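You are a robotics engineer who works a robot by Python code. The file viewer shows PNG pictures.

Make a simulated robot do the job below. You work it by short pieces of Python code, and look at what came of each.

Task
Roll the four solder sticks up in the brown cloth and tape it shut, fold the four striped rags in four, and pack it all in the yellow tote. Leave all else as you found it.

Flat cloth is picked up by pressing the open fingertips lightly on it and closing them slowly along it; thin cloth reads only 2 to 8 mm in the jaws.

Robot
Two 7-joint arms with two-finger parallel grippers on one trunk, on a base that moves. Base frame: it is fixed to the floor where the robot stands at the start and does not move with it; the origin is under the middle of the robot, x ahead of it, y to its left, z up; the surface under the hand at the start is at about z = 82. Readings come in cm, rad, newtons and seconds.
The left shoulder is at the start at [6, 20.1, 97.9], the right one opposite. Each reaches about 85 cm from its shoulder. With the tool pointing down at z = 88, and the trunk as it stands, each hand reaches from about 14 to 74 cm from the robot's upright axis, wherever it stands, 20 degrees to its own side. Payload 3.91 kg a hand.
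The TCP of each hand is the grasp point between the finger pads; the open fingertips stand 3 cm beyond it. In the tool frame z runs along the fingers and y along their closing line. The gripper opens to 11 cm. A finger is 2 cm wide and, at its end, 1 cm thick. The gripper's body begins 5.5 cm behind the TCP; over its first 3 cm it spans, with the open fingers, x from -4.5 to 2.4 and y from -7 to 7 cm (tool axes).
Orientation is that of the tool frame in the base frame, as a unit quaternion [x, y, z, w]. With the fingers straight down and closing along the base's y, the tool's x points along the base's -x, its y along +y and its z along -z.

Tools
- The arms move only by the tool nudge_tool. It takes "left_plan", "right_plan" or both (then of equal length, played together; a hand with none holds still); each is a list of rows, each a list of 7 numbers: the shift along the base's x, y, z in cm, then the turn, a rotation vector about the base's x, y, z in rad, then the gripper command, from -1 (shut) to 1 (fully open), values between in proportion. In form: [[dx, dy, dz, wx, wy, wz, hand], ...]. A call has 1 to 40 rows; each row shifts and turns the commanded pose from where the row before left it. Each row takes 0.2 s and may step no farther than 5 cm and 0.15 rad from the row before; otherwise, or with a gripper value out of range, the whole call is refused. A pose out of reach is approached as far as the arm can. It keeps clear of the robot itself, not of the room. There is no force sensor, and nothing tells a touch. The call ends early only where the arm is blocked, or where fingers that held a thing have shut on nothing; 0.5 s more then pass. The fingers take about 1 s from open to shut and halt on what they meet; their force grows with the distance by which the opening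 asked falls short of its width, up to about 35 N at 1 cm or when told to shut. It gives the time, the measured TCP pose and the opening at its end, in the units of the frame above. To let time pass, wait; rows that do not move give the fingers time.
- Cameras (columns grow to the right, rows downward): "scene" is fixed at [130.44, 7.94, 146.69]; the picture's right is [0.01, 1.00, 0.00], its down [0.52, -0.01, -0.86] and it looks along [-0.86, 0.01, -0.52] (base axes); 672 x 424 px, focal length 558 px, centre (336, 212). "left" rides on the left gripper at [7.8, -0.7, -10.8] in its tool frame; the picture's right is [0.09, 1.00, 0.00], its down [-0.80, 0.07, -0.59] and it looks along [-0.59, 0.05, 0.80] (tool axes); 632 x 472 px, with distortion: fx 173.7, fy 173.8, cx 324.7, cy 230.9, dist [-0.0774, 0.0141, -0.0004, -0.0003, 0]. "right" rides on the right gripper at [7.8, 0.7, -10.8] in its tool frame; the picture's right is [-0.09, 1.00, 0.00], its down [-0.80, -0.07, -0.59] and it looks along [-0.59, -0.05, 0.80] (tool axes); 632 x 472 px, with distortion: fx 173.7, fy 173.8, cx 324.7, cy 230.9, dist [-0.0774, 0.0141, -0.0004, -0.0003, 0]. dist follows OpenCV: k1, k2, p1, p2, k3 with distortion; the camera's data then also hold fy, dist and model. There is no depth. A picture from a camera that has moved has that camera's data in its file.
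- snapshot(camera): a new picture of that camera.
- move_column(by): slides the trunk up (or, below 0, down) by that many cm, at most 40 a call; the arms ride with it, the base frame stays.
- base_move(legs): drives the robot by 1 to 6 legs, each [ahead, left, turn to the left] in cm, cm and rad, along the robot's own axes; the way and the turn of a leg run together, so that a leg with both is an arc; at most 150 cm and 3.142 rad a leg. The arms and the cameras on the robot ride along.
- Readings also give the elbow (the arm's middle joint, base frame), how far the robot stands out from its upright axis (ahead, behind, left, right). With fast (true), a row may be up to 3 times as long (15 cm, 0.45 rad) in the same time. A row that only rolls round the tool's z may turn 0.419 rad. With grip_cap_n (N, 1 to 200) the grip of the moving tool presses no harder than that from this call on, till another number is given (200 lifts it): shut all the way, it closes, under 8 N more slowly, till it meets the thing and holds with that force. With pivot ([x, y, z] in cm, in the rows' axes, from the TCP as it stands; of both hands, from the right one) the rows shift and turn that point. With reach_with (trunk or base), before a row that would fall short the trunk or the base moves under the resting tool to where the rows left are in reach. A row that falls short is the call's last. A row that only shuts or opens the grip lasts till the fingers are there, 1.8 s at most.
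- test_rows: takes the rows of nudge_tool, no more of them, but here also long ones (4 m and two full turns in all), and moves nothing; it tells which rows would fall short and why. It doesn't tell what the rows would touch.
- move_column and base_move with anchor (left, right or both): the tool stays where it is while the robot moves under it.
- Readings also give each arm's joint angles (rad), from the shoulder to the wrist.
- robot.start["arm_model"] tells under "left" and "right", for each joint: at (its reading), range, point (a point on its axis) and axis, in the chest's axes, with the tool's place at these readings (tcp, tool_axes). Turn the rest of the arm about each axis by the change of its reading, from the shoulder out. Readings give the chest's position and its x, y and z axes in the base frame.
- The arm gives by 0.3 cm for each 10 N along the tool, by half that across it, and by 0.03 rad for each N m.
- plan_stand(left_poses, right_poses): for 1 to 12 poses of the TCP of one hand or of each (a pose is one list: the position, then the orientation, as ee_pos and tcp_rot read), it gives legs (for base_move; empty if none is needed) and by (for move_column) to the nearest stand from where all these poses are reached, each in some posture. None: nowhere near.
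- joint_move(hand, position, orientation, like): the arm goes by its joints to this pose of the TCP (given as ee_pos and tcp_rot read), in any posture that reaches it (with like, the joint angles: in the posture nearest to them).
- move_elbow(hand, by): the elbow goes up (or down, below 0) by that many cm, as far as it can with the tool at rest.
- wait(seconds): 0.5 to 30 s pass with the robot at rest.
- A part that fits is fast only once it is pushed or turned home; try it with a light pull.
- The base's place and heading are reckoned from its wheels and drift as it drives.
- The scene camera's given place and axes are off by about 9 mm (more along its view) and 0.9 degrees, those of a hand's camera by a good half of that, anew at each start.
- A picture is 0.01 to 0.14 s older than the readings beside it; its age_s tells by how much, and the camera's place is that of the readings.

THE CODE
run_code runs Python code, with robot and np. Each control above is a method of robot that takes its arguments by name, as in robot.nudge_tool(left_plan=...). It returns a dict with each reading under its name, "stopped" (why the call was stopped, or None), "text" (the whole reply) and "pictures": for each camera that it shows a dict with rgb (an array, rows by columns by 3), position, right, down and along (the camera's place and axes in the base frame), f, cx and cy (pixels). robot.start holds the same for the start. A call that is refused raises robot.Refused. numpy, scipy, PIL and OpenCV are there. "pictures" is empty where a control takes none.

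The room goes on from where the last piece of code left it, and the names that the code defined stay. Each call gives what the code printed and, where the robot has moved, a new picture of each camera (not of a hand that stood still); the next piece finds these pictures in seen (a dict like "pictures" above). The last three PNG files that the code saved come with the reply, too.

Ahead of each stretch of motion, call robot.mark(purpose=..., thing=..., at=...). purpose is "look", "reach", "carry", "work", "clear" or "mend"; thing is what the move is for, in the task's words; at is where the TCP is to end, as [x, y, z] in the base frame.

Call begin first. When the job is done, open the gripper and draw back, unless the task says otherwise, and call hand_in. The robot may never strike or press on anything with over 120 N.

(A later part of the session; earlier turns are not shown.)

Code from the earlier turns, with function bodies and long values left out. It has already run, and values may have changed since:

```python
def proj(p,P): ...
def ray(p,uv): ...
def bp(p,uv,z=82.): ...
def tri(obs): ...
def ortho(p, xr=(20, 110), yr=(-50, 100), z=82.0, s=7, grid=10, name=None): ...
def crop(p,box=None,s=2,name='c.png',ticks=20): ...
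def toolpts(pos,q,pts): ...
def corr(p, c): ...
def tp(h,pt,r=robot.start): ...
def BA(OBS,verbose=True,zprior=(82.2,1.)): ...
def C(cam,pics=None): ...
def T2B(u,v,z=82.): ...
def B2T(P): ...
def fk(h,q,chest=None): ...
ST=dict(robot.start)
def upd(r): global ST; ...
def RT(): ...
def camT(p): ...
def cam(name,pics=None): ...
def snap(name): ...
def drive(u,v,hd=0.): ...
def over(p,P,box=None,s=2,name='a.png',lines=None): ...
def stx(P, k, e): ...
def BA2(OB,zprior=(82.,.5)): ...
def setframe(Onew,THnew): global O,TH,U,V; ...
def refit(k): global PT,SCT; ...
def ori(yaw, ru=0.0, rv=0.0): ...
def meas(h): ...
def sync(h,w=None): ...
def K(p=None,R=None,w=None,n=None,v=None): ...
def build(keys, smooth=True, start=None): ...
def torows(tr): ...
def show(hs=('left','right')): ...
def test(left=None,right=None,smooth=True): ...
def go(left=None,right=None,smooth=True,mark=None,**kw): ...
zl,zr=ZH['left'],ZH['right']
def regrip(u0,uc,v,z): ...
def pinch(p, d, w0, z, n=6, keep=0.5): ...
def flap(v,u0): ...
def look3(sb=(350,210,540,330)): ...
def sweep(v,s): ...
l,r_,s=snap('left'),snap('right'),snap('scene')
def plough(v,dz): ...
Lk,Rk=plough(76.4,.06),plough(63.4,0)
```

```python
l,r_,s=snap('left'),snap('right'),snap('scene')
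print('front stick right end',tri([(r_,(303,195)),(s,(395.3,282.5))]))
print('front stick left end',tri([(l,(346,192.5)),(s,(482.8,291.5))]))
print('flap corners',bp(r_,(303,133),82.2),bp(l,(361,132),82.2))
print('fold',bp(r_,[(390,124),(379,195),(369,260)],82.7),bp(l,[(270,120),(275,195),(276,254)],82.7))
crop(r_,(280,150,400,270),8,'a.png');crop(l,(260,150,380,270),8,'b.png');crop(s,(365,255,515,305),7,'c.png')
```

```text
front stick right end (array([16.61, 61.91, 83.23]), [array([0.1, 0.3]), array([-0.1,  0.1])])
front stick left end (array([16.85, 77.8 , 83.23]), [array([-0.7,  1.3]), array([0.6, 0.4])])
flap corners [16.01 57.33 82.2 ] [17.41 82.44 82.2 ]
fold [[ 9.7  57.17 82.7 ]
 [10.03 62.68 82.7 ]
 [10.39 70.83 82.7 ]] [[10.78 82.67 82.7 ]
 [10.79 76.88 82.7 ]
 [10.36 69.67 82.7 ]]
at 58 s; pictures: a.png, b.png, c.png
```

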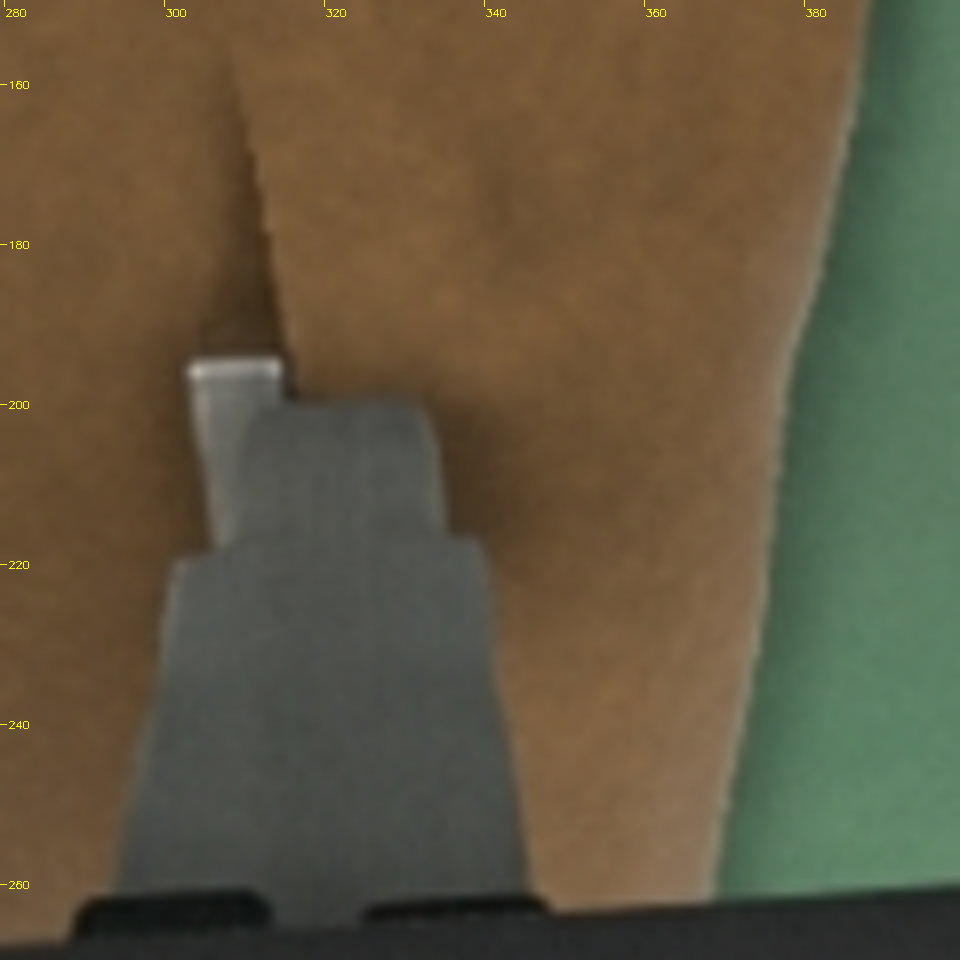

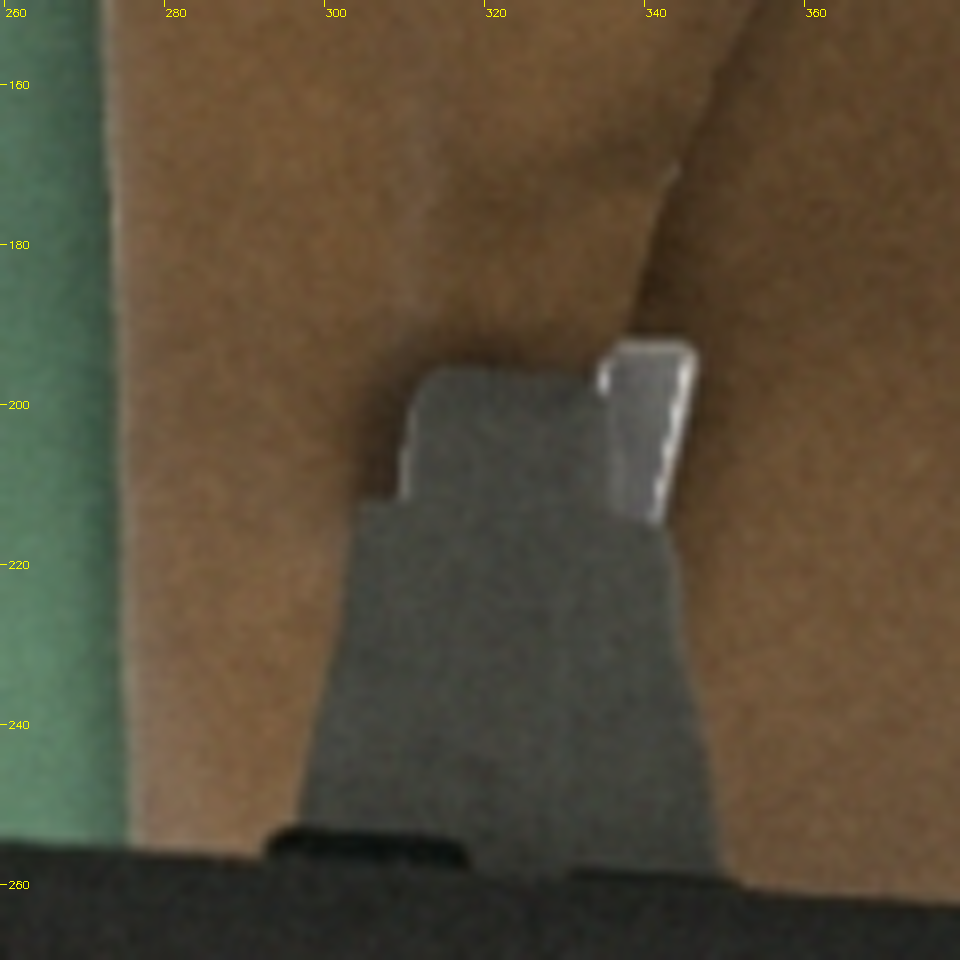

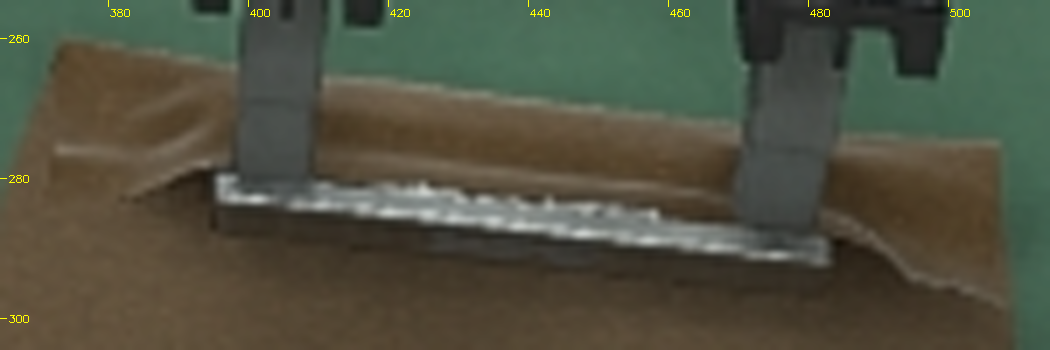

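```python
def sq(v,du):
    return [K([14.6+du,v,84.9],w=2,n=3),K([13.55+du,v,84.7],w=7.9,n=4),K([13.55+du,v,82.4],n=3),K([13.3+du,v,82.4],w=5.8,n=4),K([13.15+du,v,82.4],w=4.5,n=4),K(n=3)]
Lk,Rk=sq(76.4,.15),sq(63.4,0)
if test(Lk,Rk):
    go(Lk,Rk,mark=('mend','solder sticks'),grip_cap_n=10);show();look3()
```

```text
21 rows: every row is in reach
left tip [13.3  76.37 82.41] err [ 0.   -0.03  0.01] rot err [-0.09  0.07 -0.05] w 5.08 elbow [ -2.  95. 126.] q [-0.17  0.55  0.28  1.99 -0.62  0.87 -0.68]
right tip [13.26 63.37 82.42] err [ 0.11 -0.03  0.02] rot err [ 0.26 -0.22 -0.3 ] w 5.08 elbow [ -2.  45. 127.] q [-0.41  0.6   0.11  1.94 -0.5   0.84 -0.68]
at 68 s; pictures: scene, right, left, a.png, b.png, c.png
```

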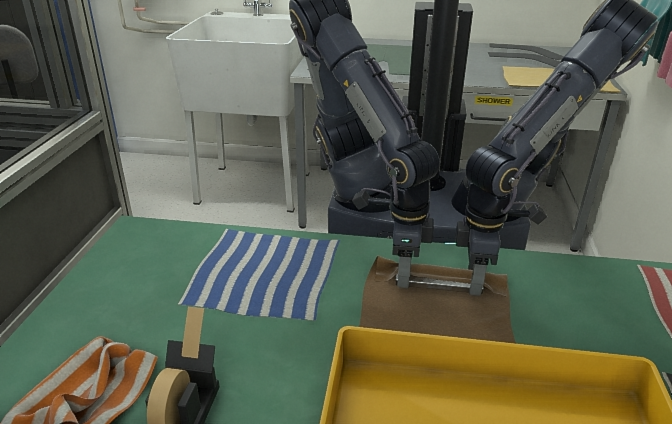

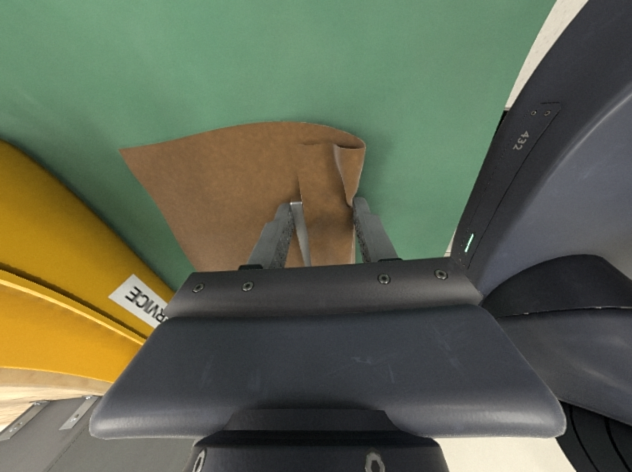

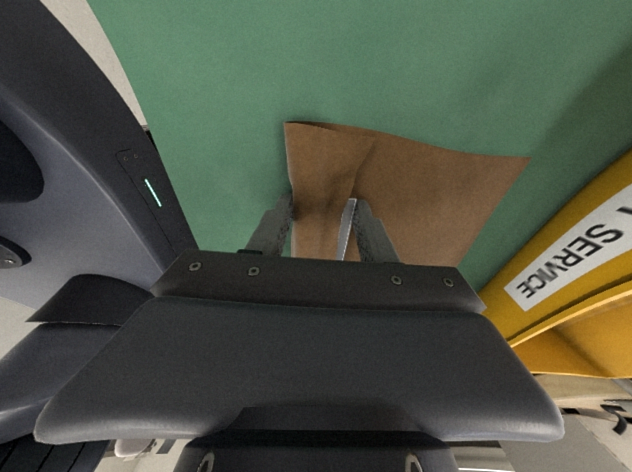

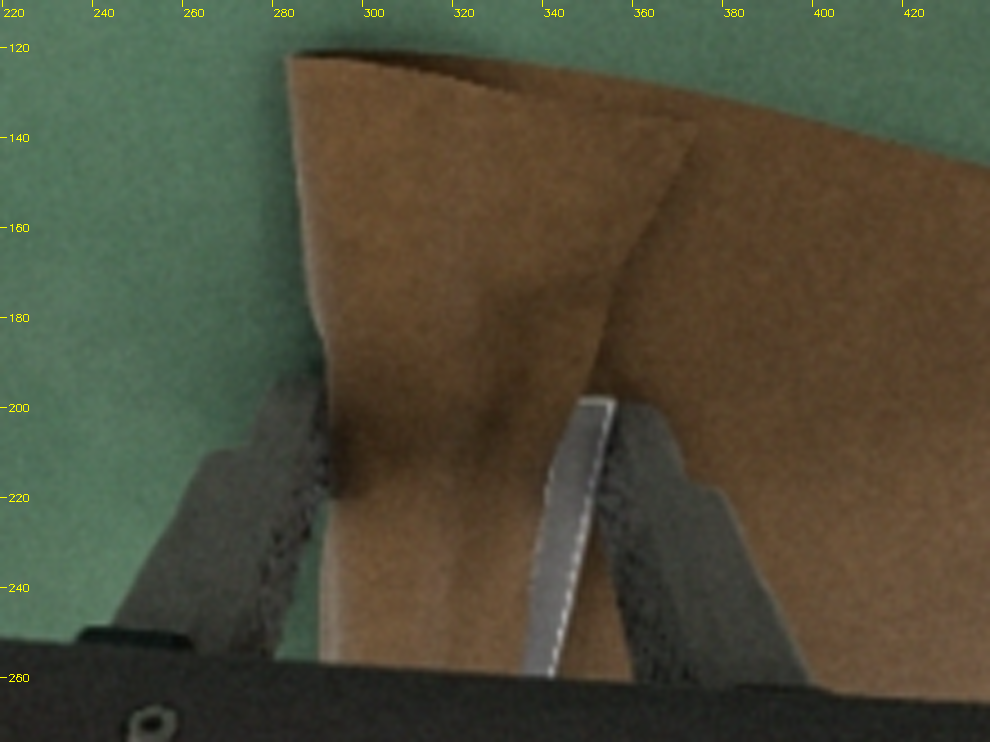

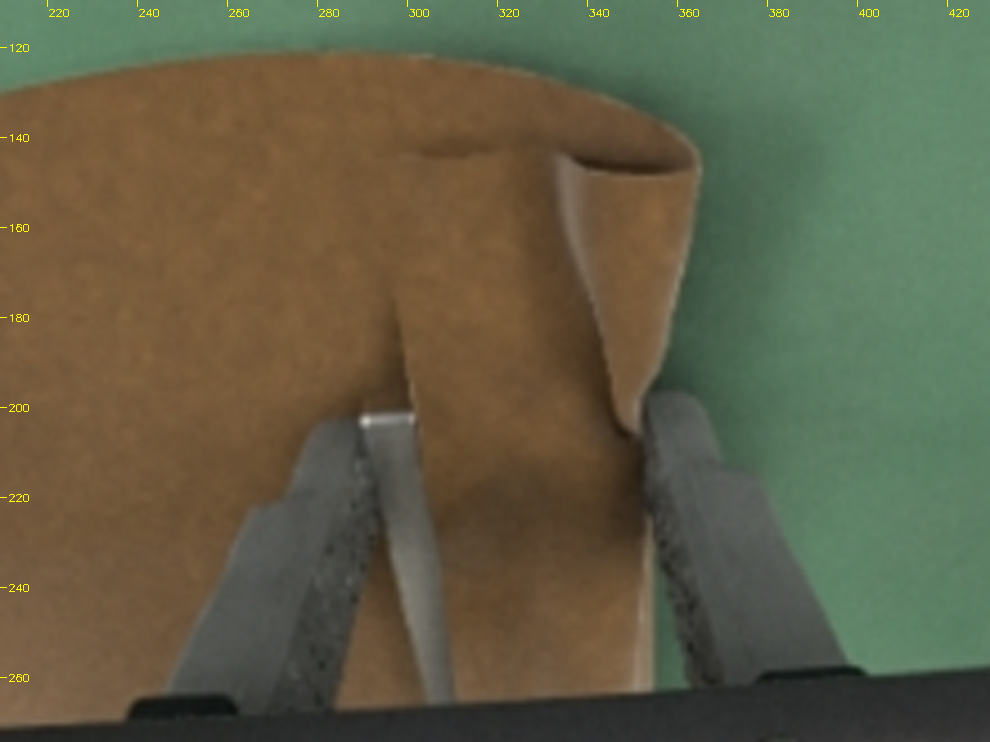

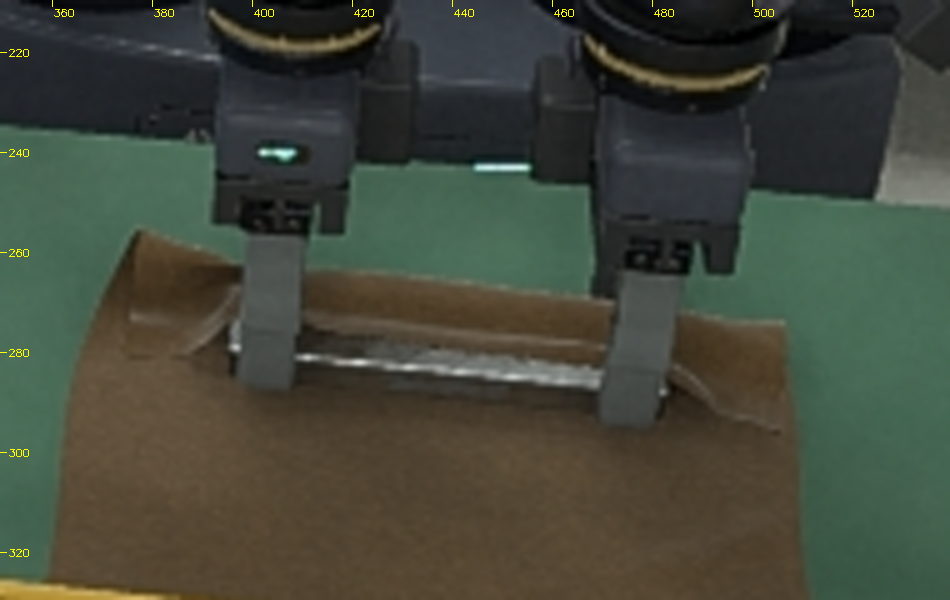

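```python
def tofar(v0,v):
    return [K(w=6.0,n=1),K([13.8,v0,85.3],n=3),K([22,v,85.8],w=3.2),K([27.3,v,83.6],w=2.0,n=3)]
Lk,Rk=tofar(76.4,76.9),tofar(63.4,62.9)
if test(Lk,Rk):
    go(Lk,Rk,mark=('reach','brown cloth'),grip_cap_n=200);show()
    ortho(snap('right'),(6,34),(52,74),82.12,28,1,'a.png');ortho(snap('left'),(6,34),(66,88),82.12,28,1,'b.png')
```

```text
10 rows: every row is in reach
left tip [27.3  76.95 83.54] err [ 0.    0.05 -0.06] rot err [-0.01  0.16 -0.14] w 2.0 elbow [  5.  94. 121.] q [-0.11  0.79  0.27  1.46 -0.59  1.11 -0.94]
right tip [27.34 62.85 83.55] err [ 0.04 -0.05 -0.05] rot err [ 0.09 -0.07  0.11] w 2.03 elbow [  5.  46. 122.] q [-0.29  0.83  0.12  1.41 -0.47  1.08 -0.94]
at 71 s; pictures: scene, right, left, a.png, b.png
```

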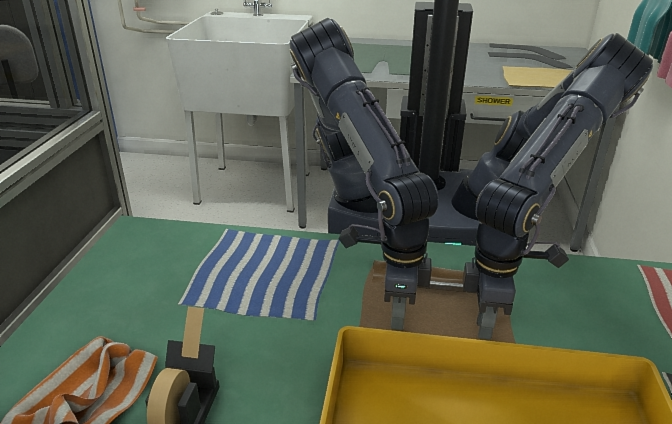

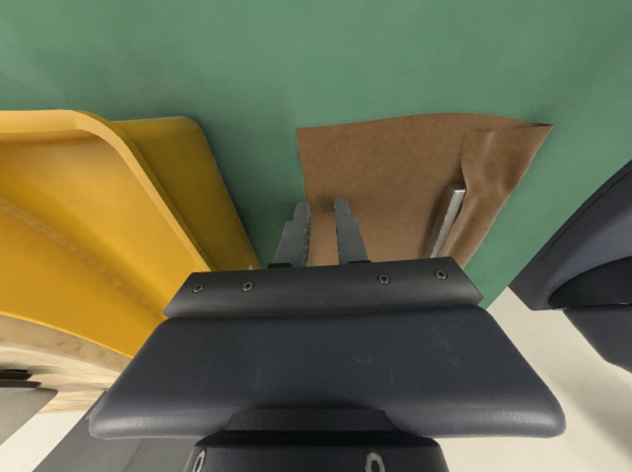

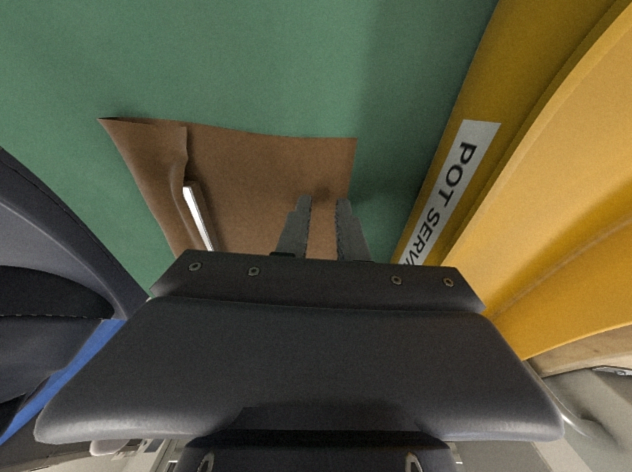

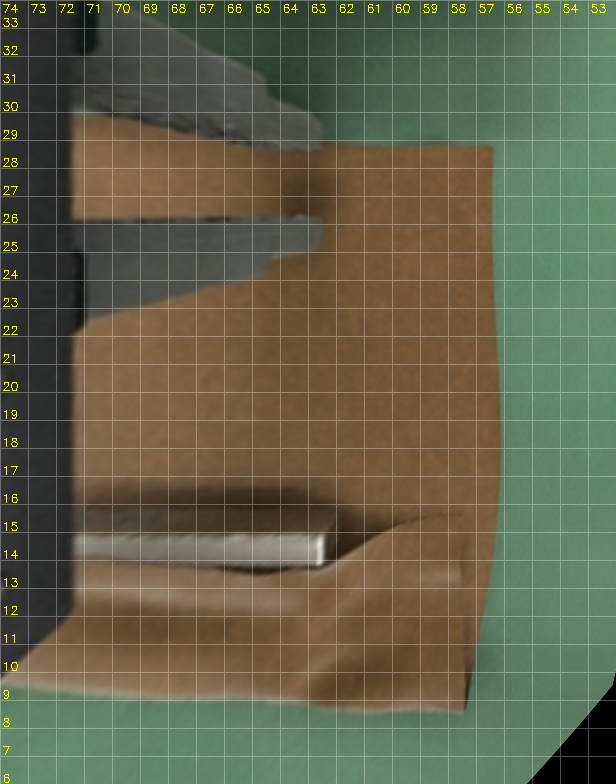

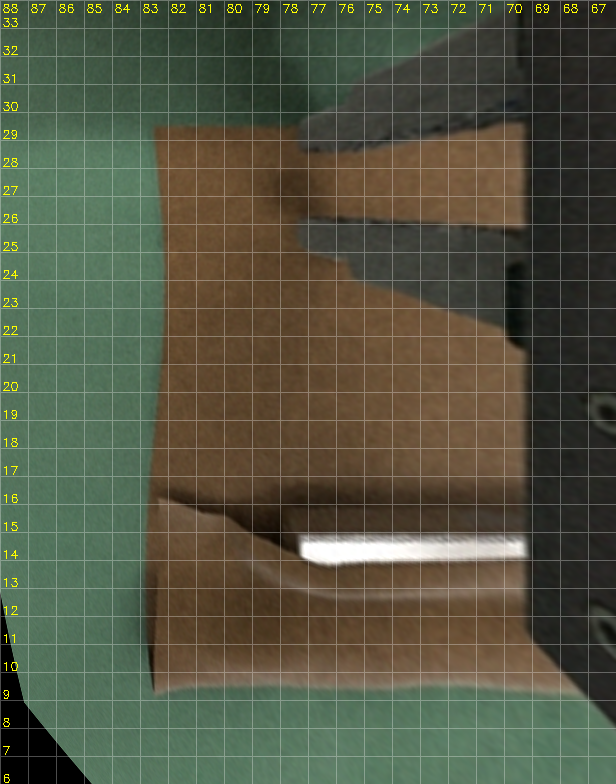

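```python
Lk=pinch((27.95,76.9),(-1,0),2.0,zl-.06,n=5);Rk=pinch((27.33,62.9),(-1,0),2.0,zr-.05,n=5)
go(Lk,Rk,smooth=False,mark=('reach','brown cloth'));show();look3((350,250,540,350))
```

```text
left tip [27.13 76.91 82.14] err [0.11 0.01 0.18] rot err [-0.3  -0.35 -0.05] w 0.18 elbow [  5.  93. 121.] q [-0.11  0.81  0.26  1.48 -0.61  1.06 -0.92]
right tip [26.54 62.91 82.07] err [0.14 0.01 0.16] rot err [ 0.17 -0.15  0.11] w 0.5 elbow [  5.  47. 122.] q [-0.28  0.84  0.11  1.46 -0.48  1.03 -0.92]
at 73 s; pictures: scene, right, left, a.png, b.png, c.png
```

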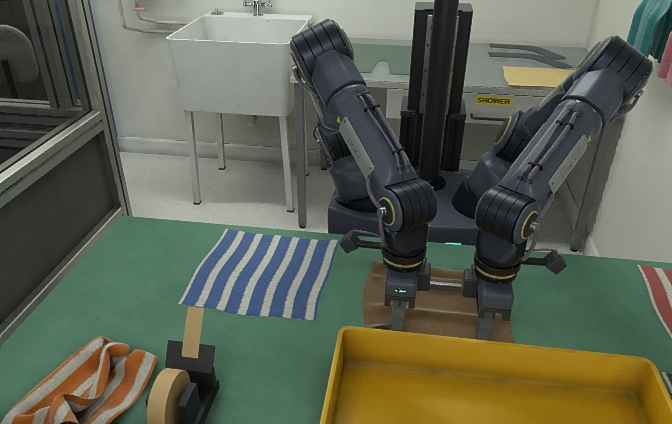

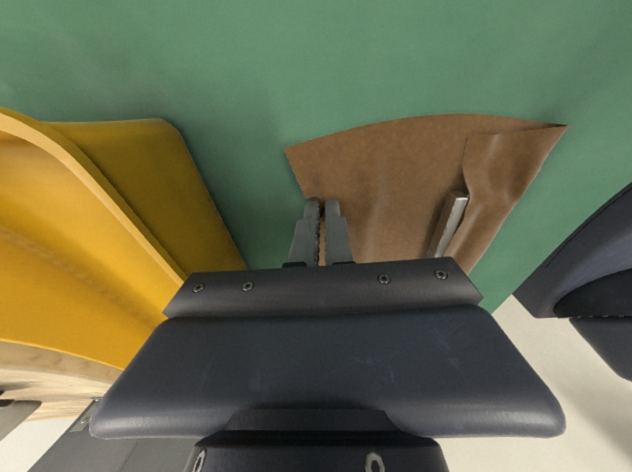

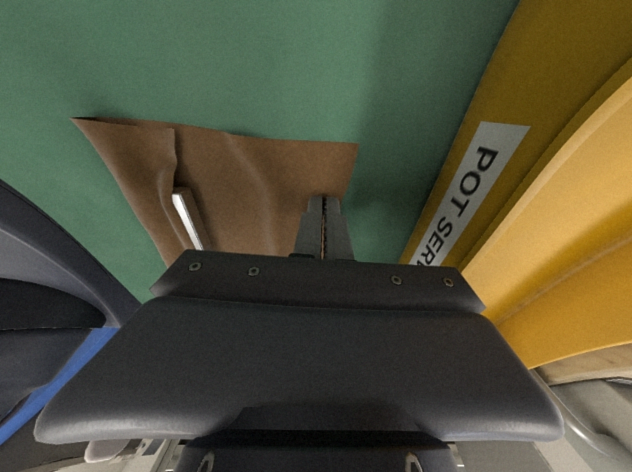

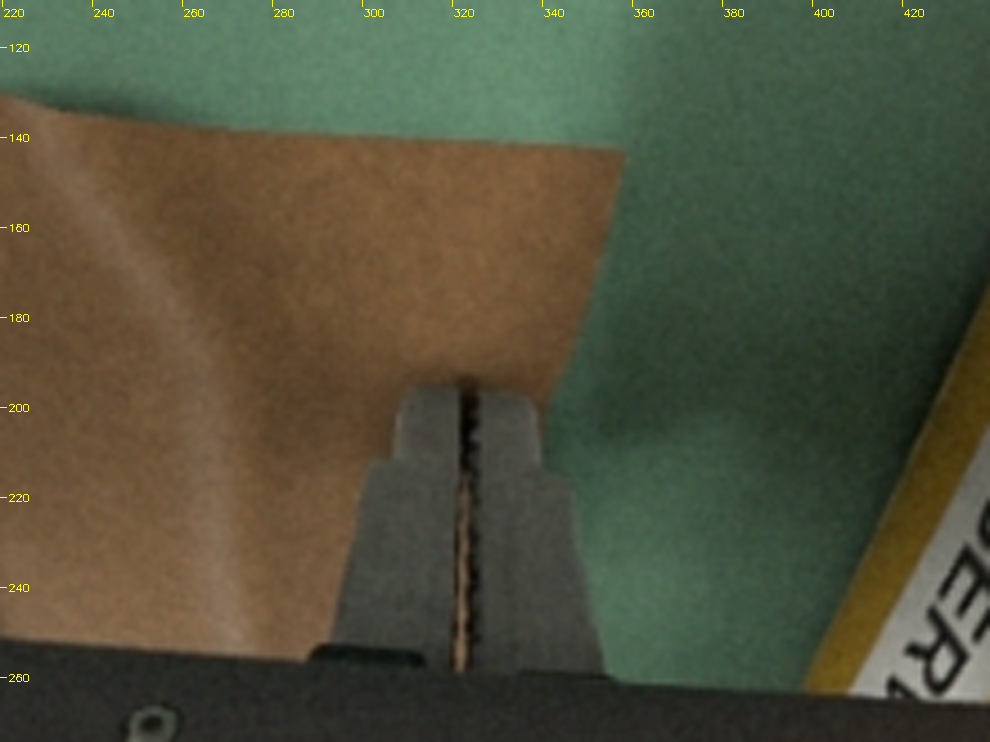

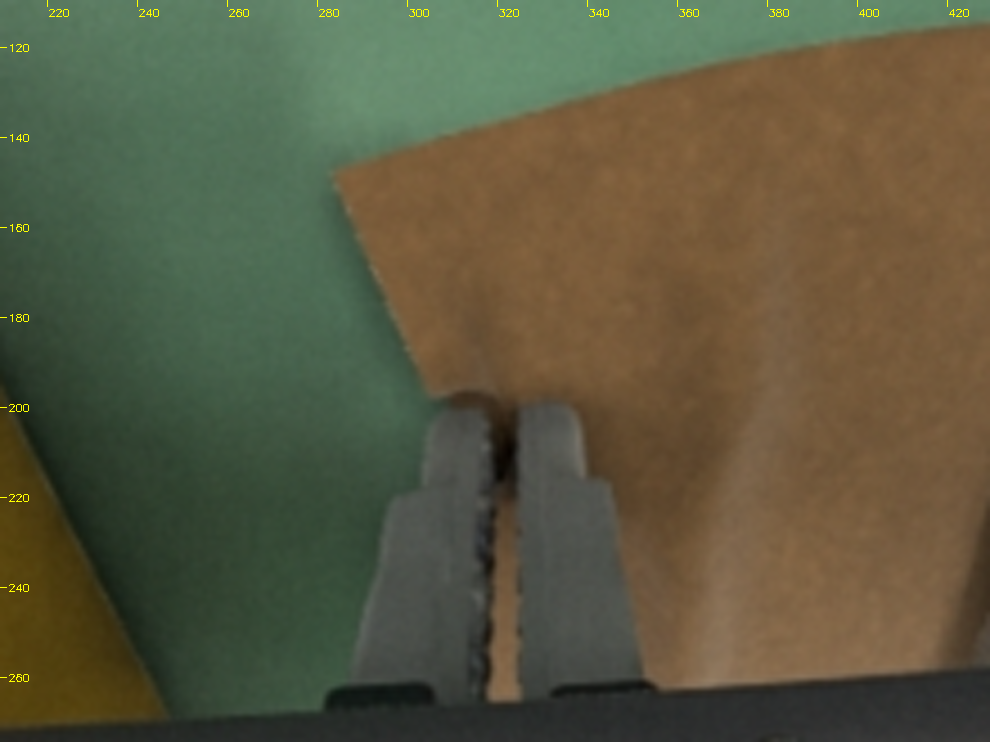

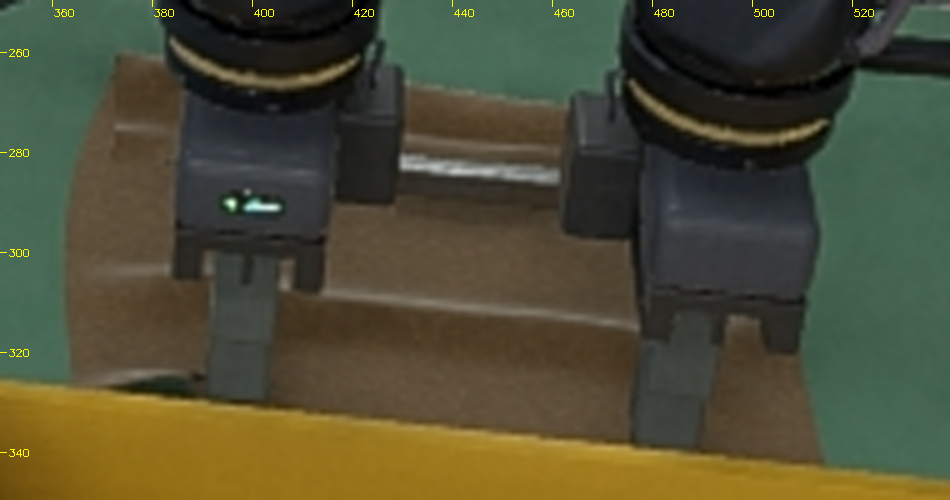

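```python
r=upd(robot.wait(seconds=.5));show()
crop(snap('left'),(285,170,365,250),11,'a.png');crop(snap('right'),(280,170,360,250),11,'b.png')
```

```text
left tip [27.13 76.92 82.14] err [0.11 0.02 0.18] rot err [-0.3  -0.35 -0.05] w 0.18 elbow [  5.  93. 121.] q [-0.11  0.81  0.26  1.48 -0.61  1.06 -0.92]
right tip [26.54 62.91 82.07] err [0.14 0.01 0.16] rot err [ 0.17 -0.15  0.11] w 0.5 elbow [  5.  47. 122.] q [-0.28  0.84  0.11  1.46 -0.48  1.03 -0.92]
at 74 s; pictures: scene, a.png, b.png
```

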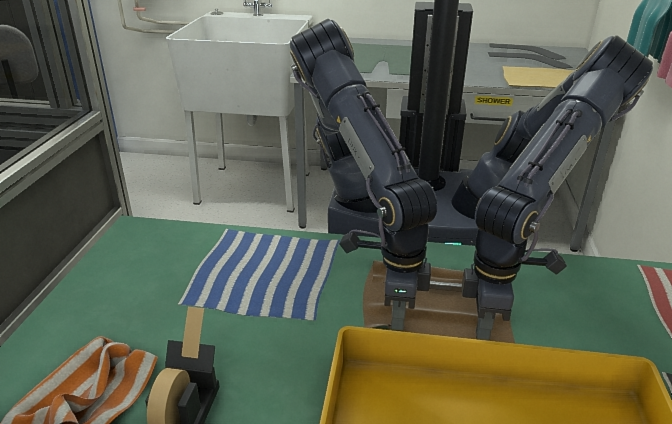

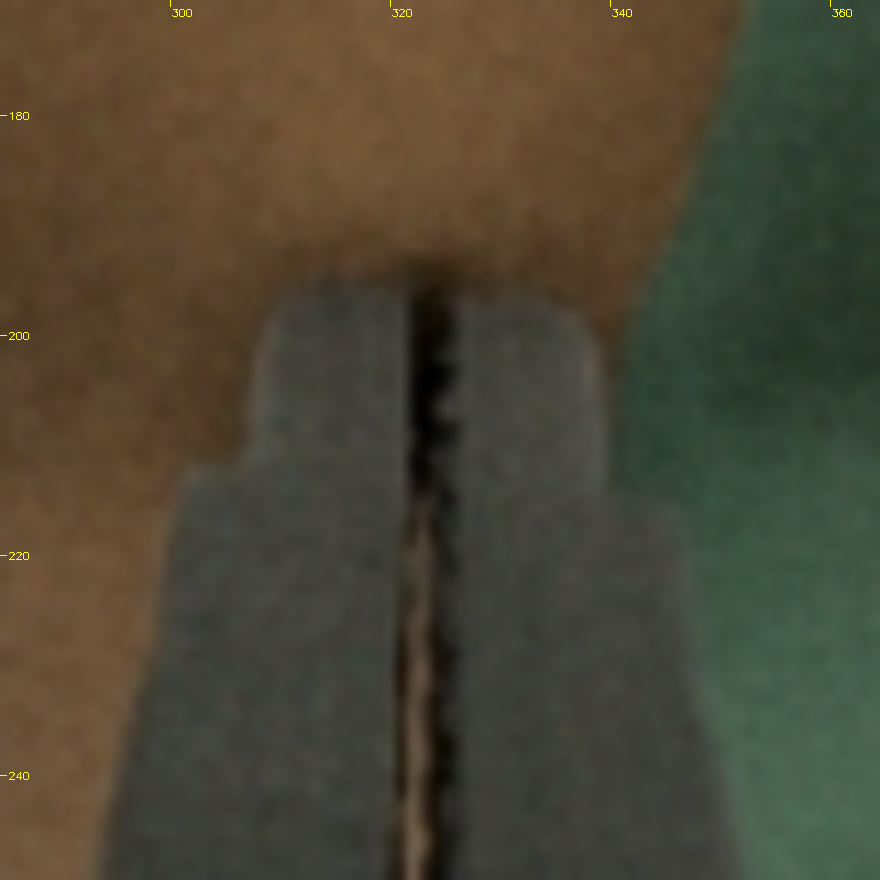

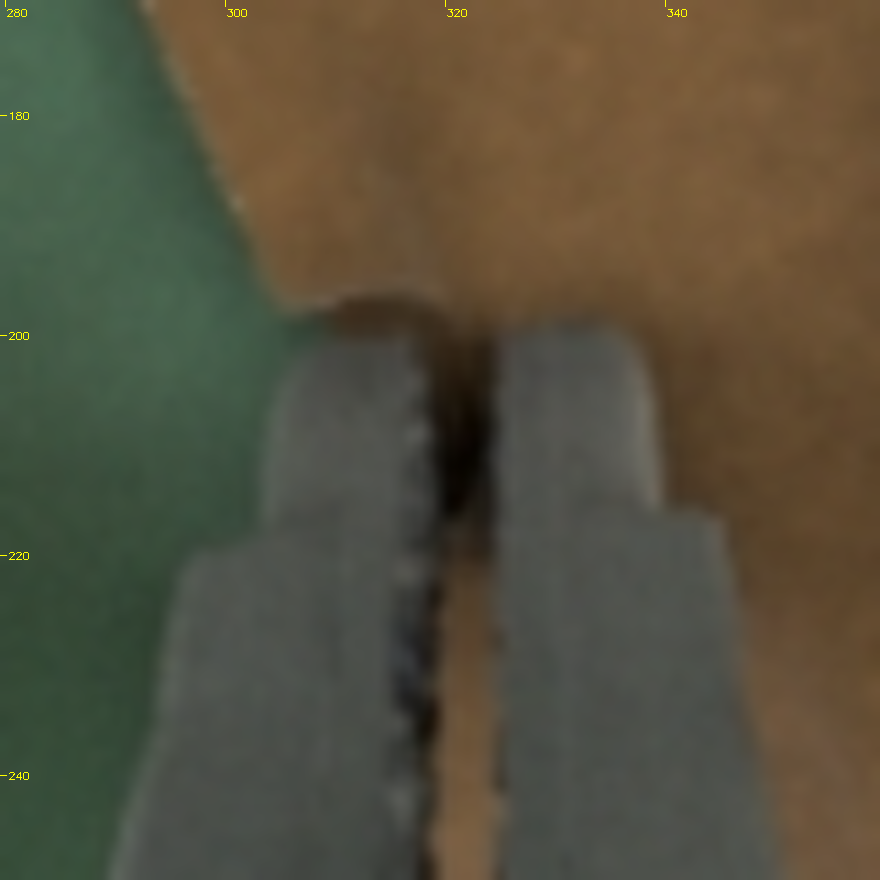

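```python
go([K([26.9,76.9,84.2],n=4)],[K([26.3,62.9,84.2],n=4)],mark=('work','brown cloth'));show();look3((350,250,540,350))
```

```text
left tip [26.89 76.92 84.16] err [-0.01  0.02 -0.04] rot err [-0.24 -0.1  -0.05] w 0.0 elbow [  4.  94. 122.] q [-0.12  0.77  0.27  1.47 -0.59  1.11 -0.93]
right tip [26.32 62.88 84.14] err [ 0.02 -0.02 -0.06] rot err [0.07 0.09 0.11] w 0.16 elbow [  4.  46. 122.] q [-0.29  0.8   0.12  1.44 -0.47  1.08 -0.93]
at 76 s; pictures: scene, right, left, a.png, b.png, c.png
```

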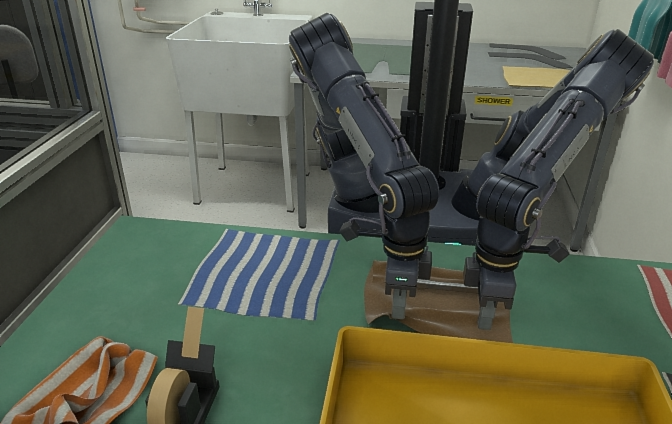

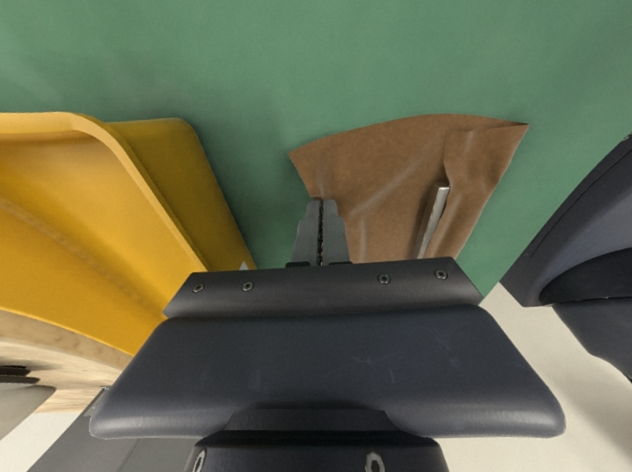

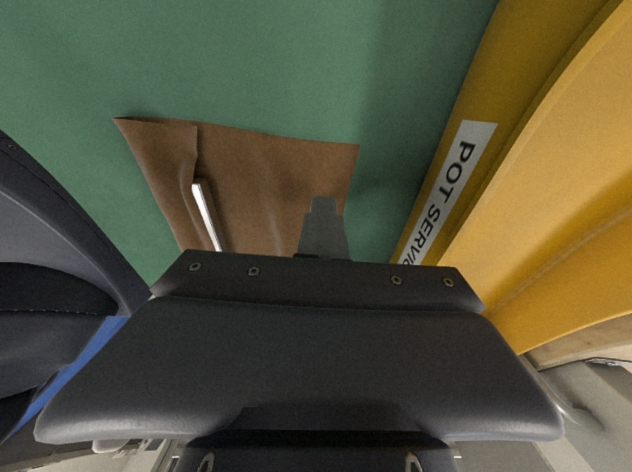

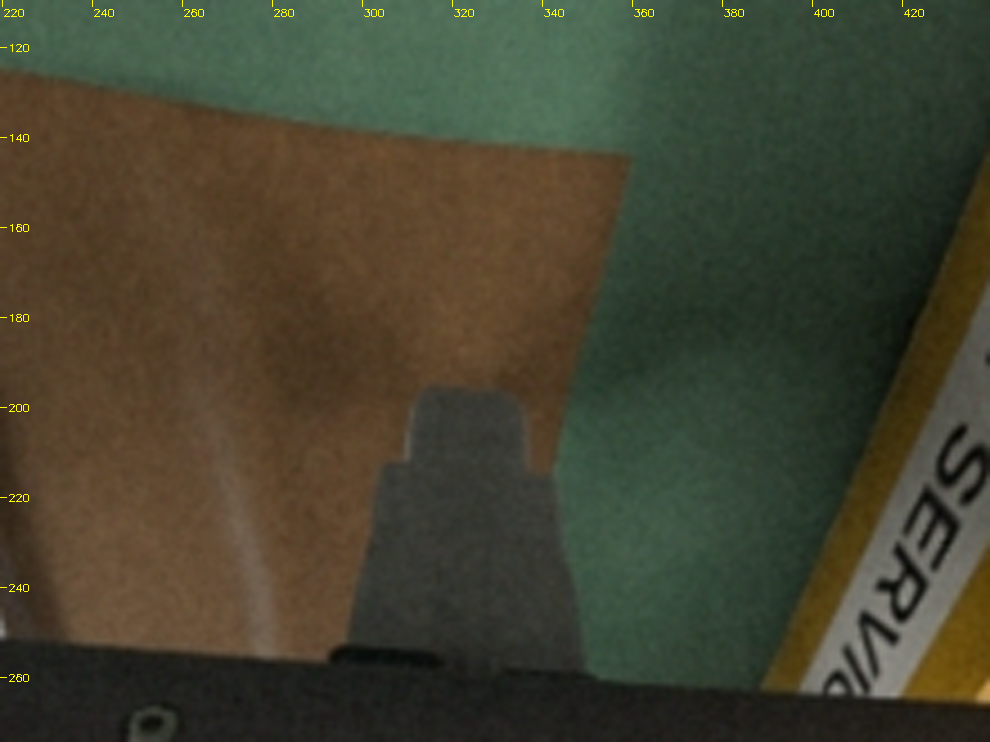

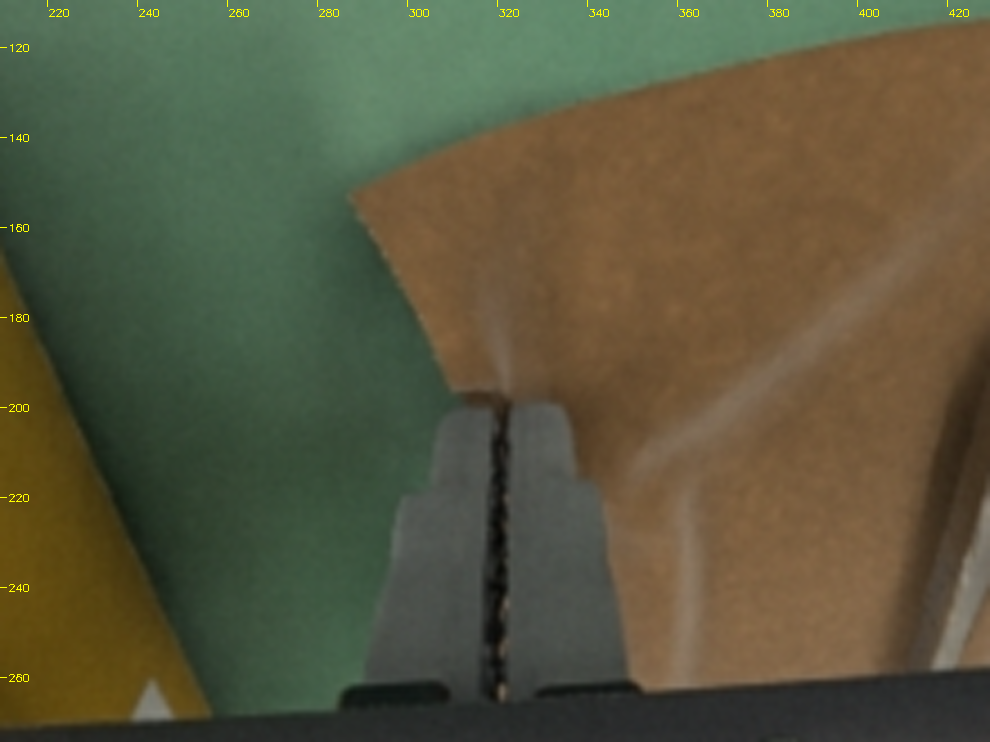

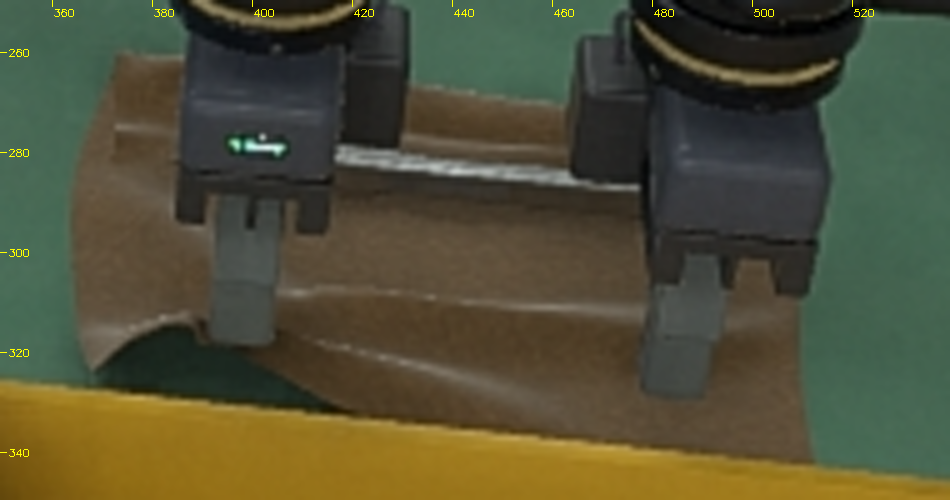

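```python
l=snap('left');e=bp(l,[(359,144),(350,180),(342.5,213)],82.14);print(e)
ue=np.interp(76.9,e[::-1,1],e[::-1,0]);print(ue)
Lk=[K([ue-.65-1.5,76.9,83.2],w=3.0,n=4)]+pinch((ue-.65-1.5,76.9),(-1,0),3.0,zl-.1,n=7,keep=.4)
go(Lk,smooth=False,mark=('mend','brown cloth'));show();look3((350,250,540,350))
```

```text
[[29.44 81.95 82.14]
 [29.23 78.86 82.14]
 [29.06 75.35 82.14]]
29.135775207088972
left tip [26.02 76.95 82.13] err [0.15 0.05 0.21] rot err [ 0.09 -0.07 -0.05] w 0.61 elbow [  4.  94. 121.] q [-0.11  0.79  0.26  1.52 -0.61  1.05 -0.91]
right tip [26.3  62.87 84.18] err [ 0.   -0.03 -0.02] rot err [0.07 0.09 0.11] w 0.16 elbow [  4.  46. 122.] q [-0.29  0.8   0.12  1.44 -0.47  1.08 -0.93]
at 83 s; pictures: scene, left, a.png, b.png, c.png
```

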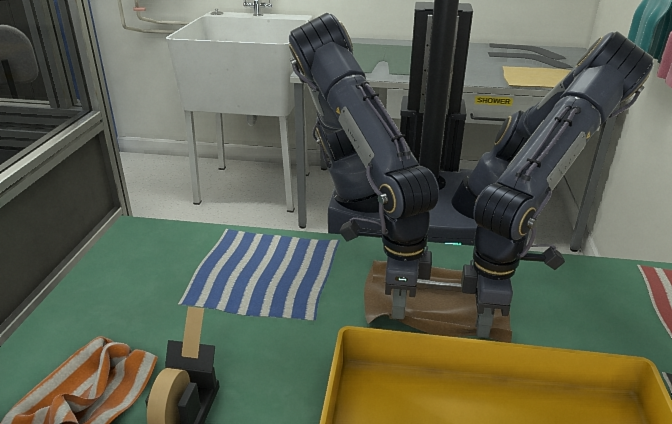

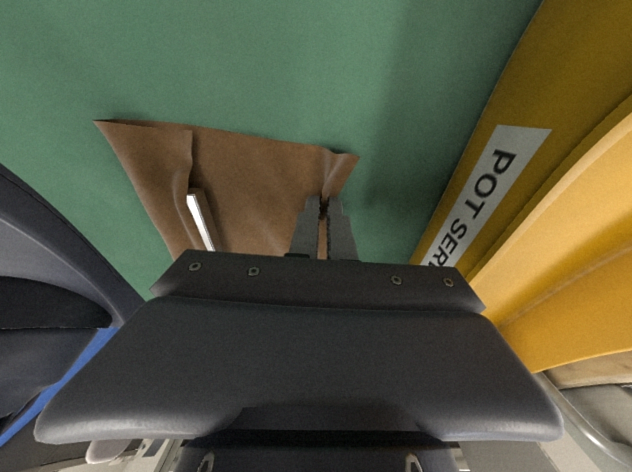

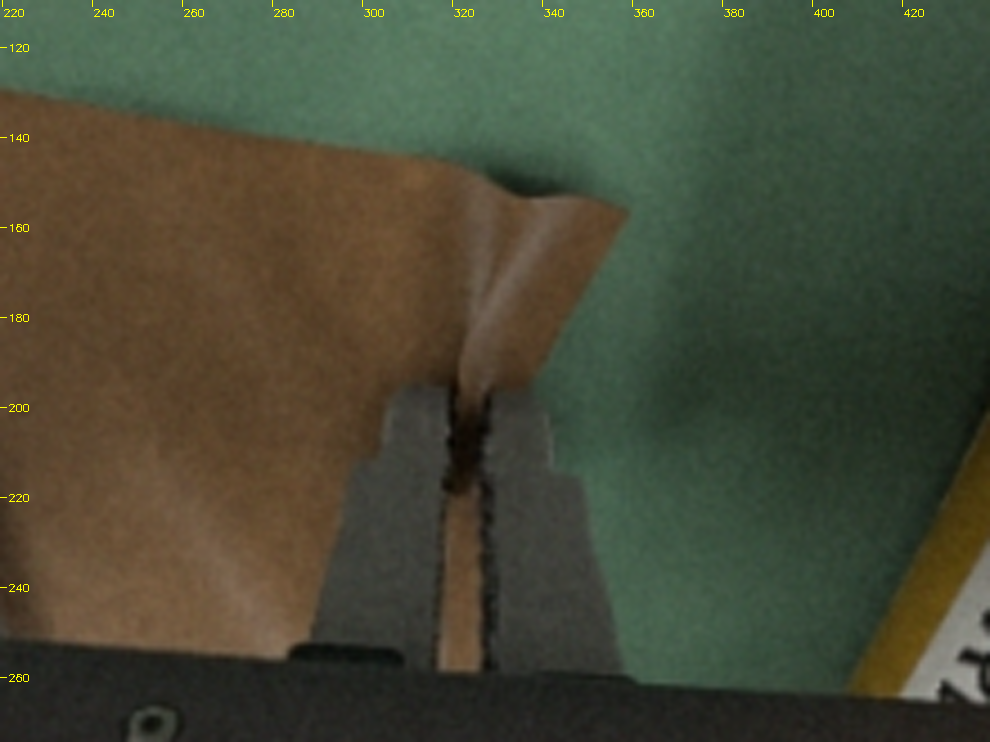

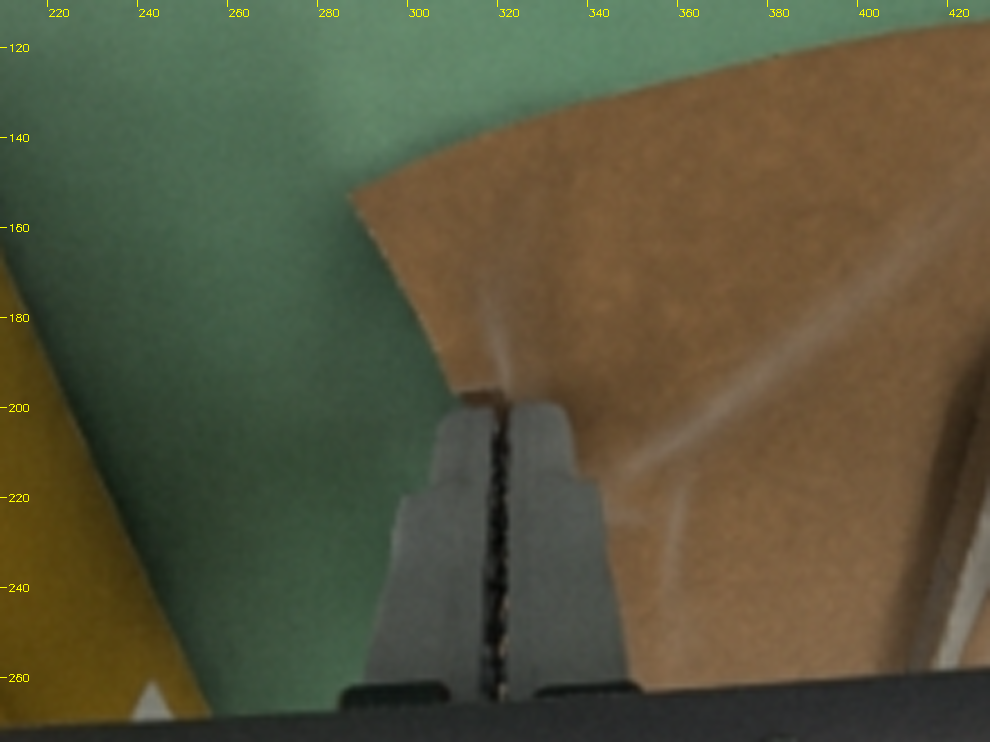

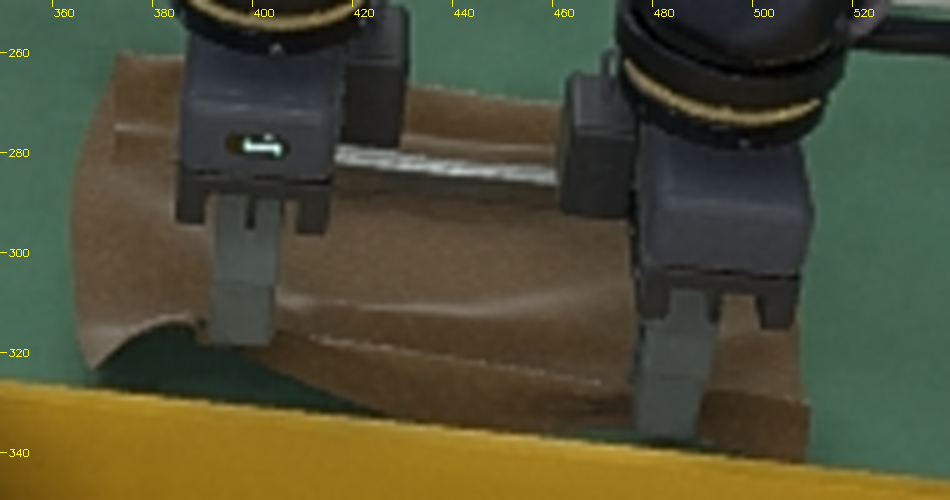

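```python
go([K([25.9,76.9,zl+.22],n=2),K(n=2),K([25.6,76.9,84.0],n=3)],mark=('work','brown cloth'));print(ST['left_gripper_width'])
assert ST['left_gripper_width']>.08
def arc(v,r):
    ks=[]
    for a in(28,50,72,92): ks.append(K([15.8+r*np.cos(np.radians(a)),v,82.15+r*np.sin(np.radians(a))],n=2))
    for a in(115,138,160): ks.append(K([15.8+(r-1.45)*np.cos(np.radians(a)),v,83.6+(r-1.45)*np.sin(np.radians(a))],n=2))
    ks.append(K([15.8-(r-1.55),v,84.4],n=2))
    return ks
Lk,Rk=arc(76.9,9.9),arc(62.9,11.2)
if test(Lk,Rk):
    go(Lk,Rk,mark=('work','brown cloth'));show();look3()
```

```text
0.61
16 rows: every row is in reach
left tip [ 7.36 76.99 84.38] err [-0.09  0.09 -0.02] rot err [ 0.14  0.34 -0.14] w 0.61 elbow [ -7.  96. 128.] q [-0.18  0.4   0.34  2.17 -0.58  0.88 -0.62]
right tip [ 6.17 62.88 84.4 ] err [ 0.02 -0.02  0.  ] rot err [0.07 0.09 0.02] w 0.16 elbow [ -6.  43. 129.] q [-0.46  0.44  0.17  2.14 -0.48  0.84 -0.56]
at 88 s; pictures: scene, right, left, a.png, b.png, c.png
```

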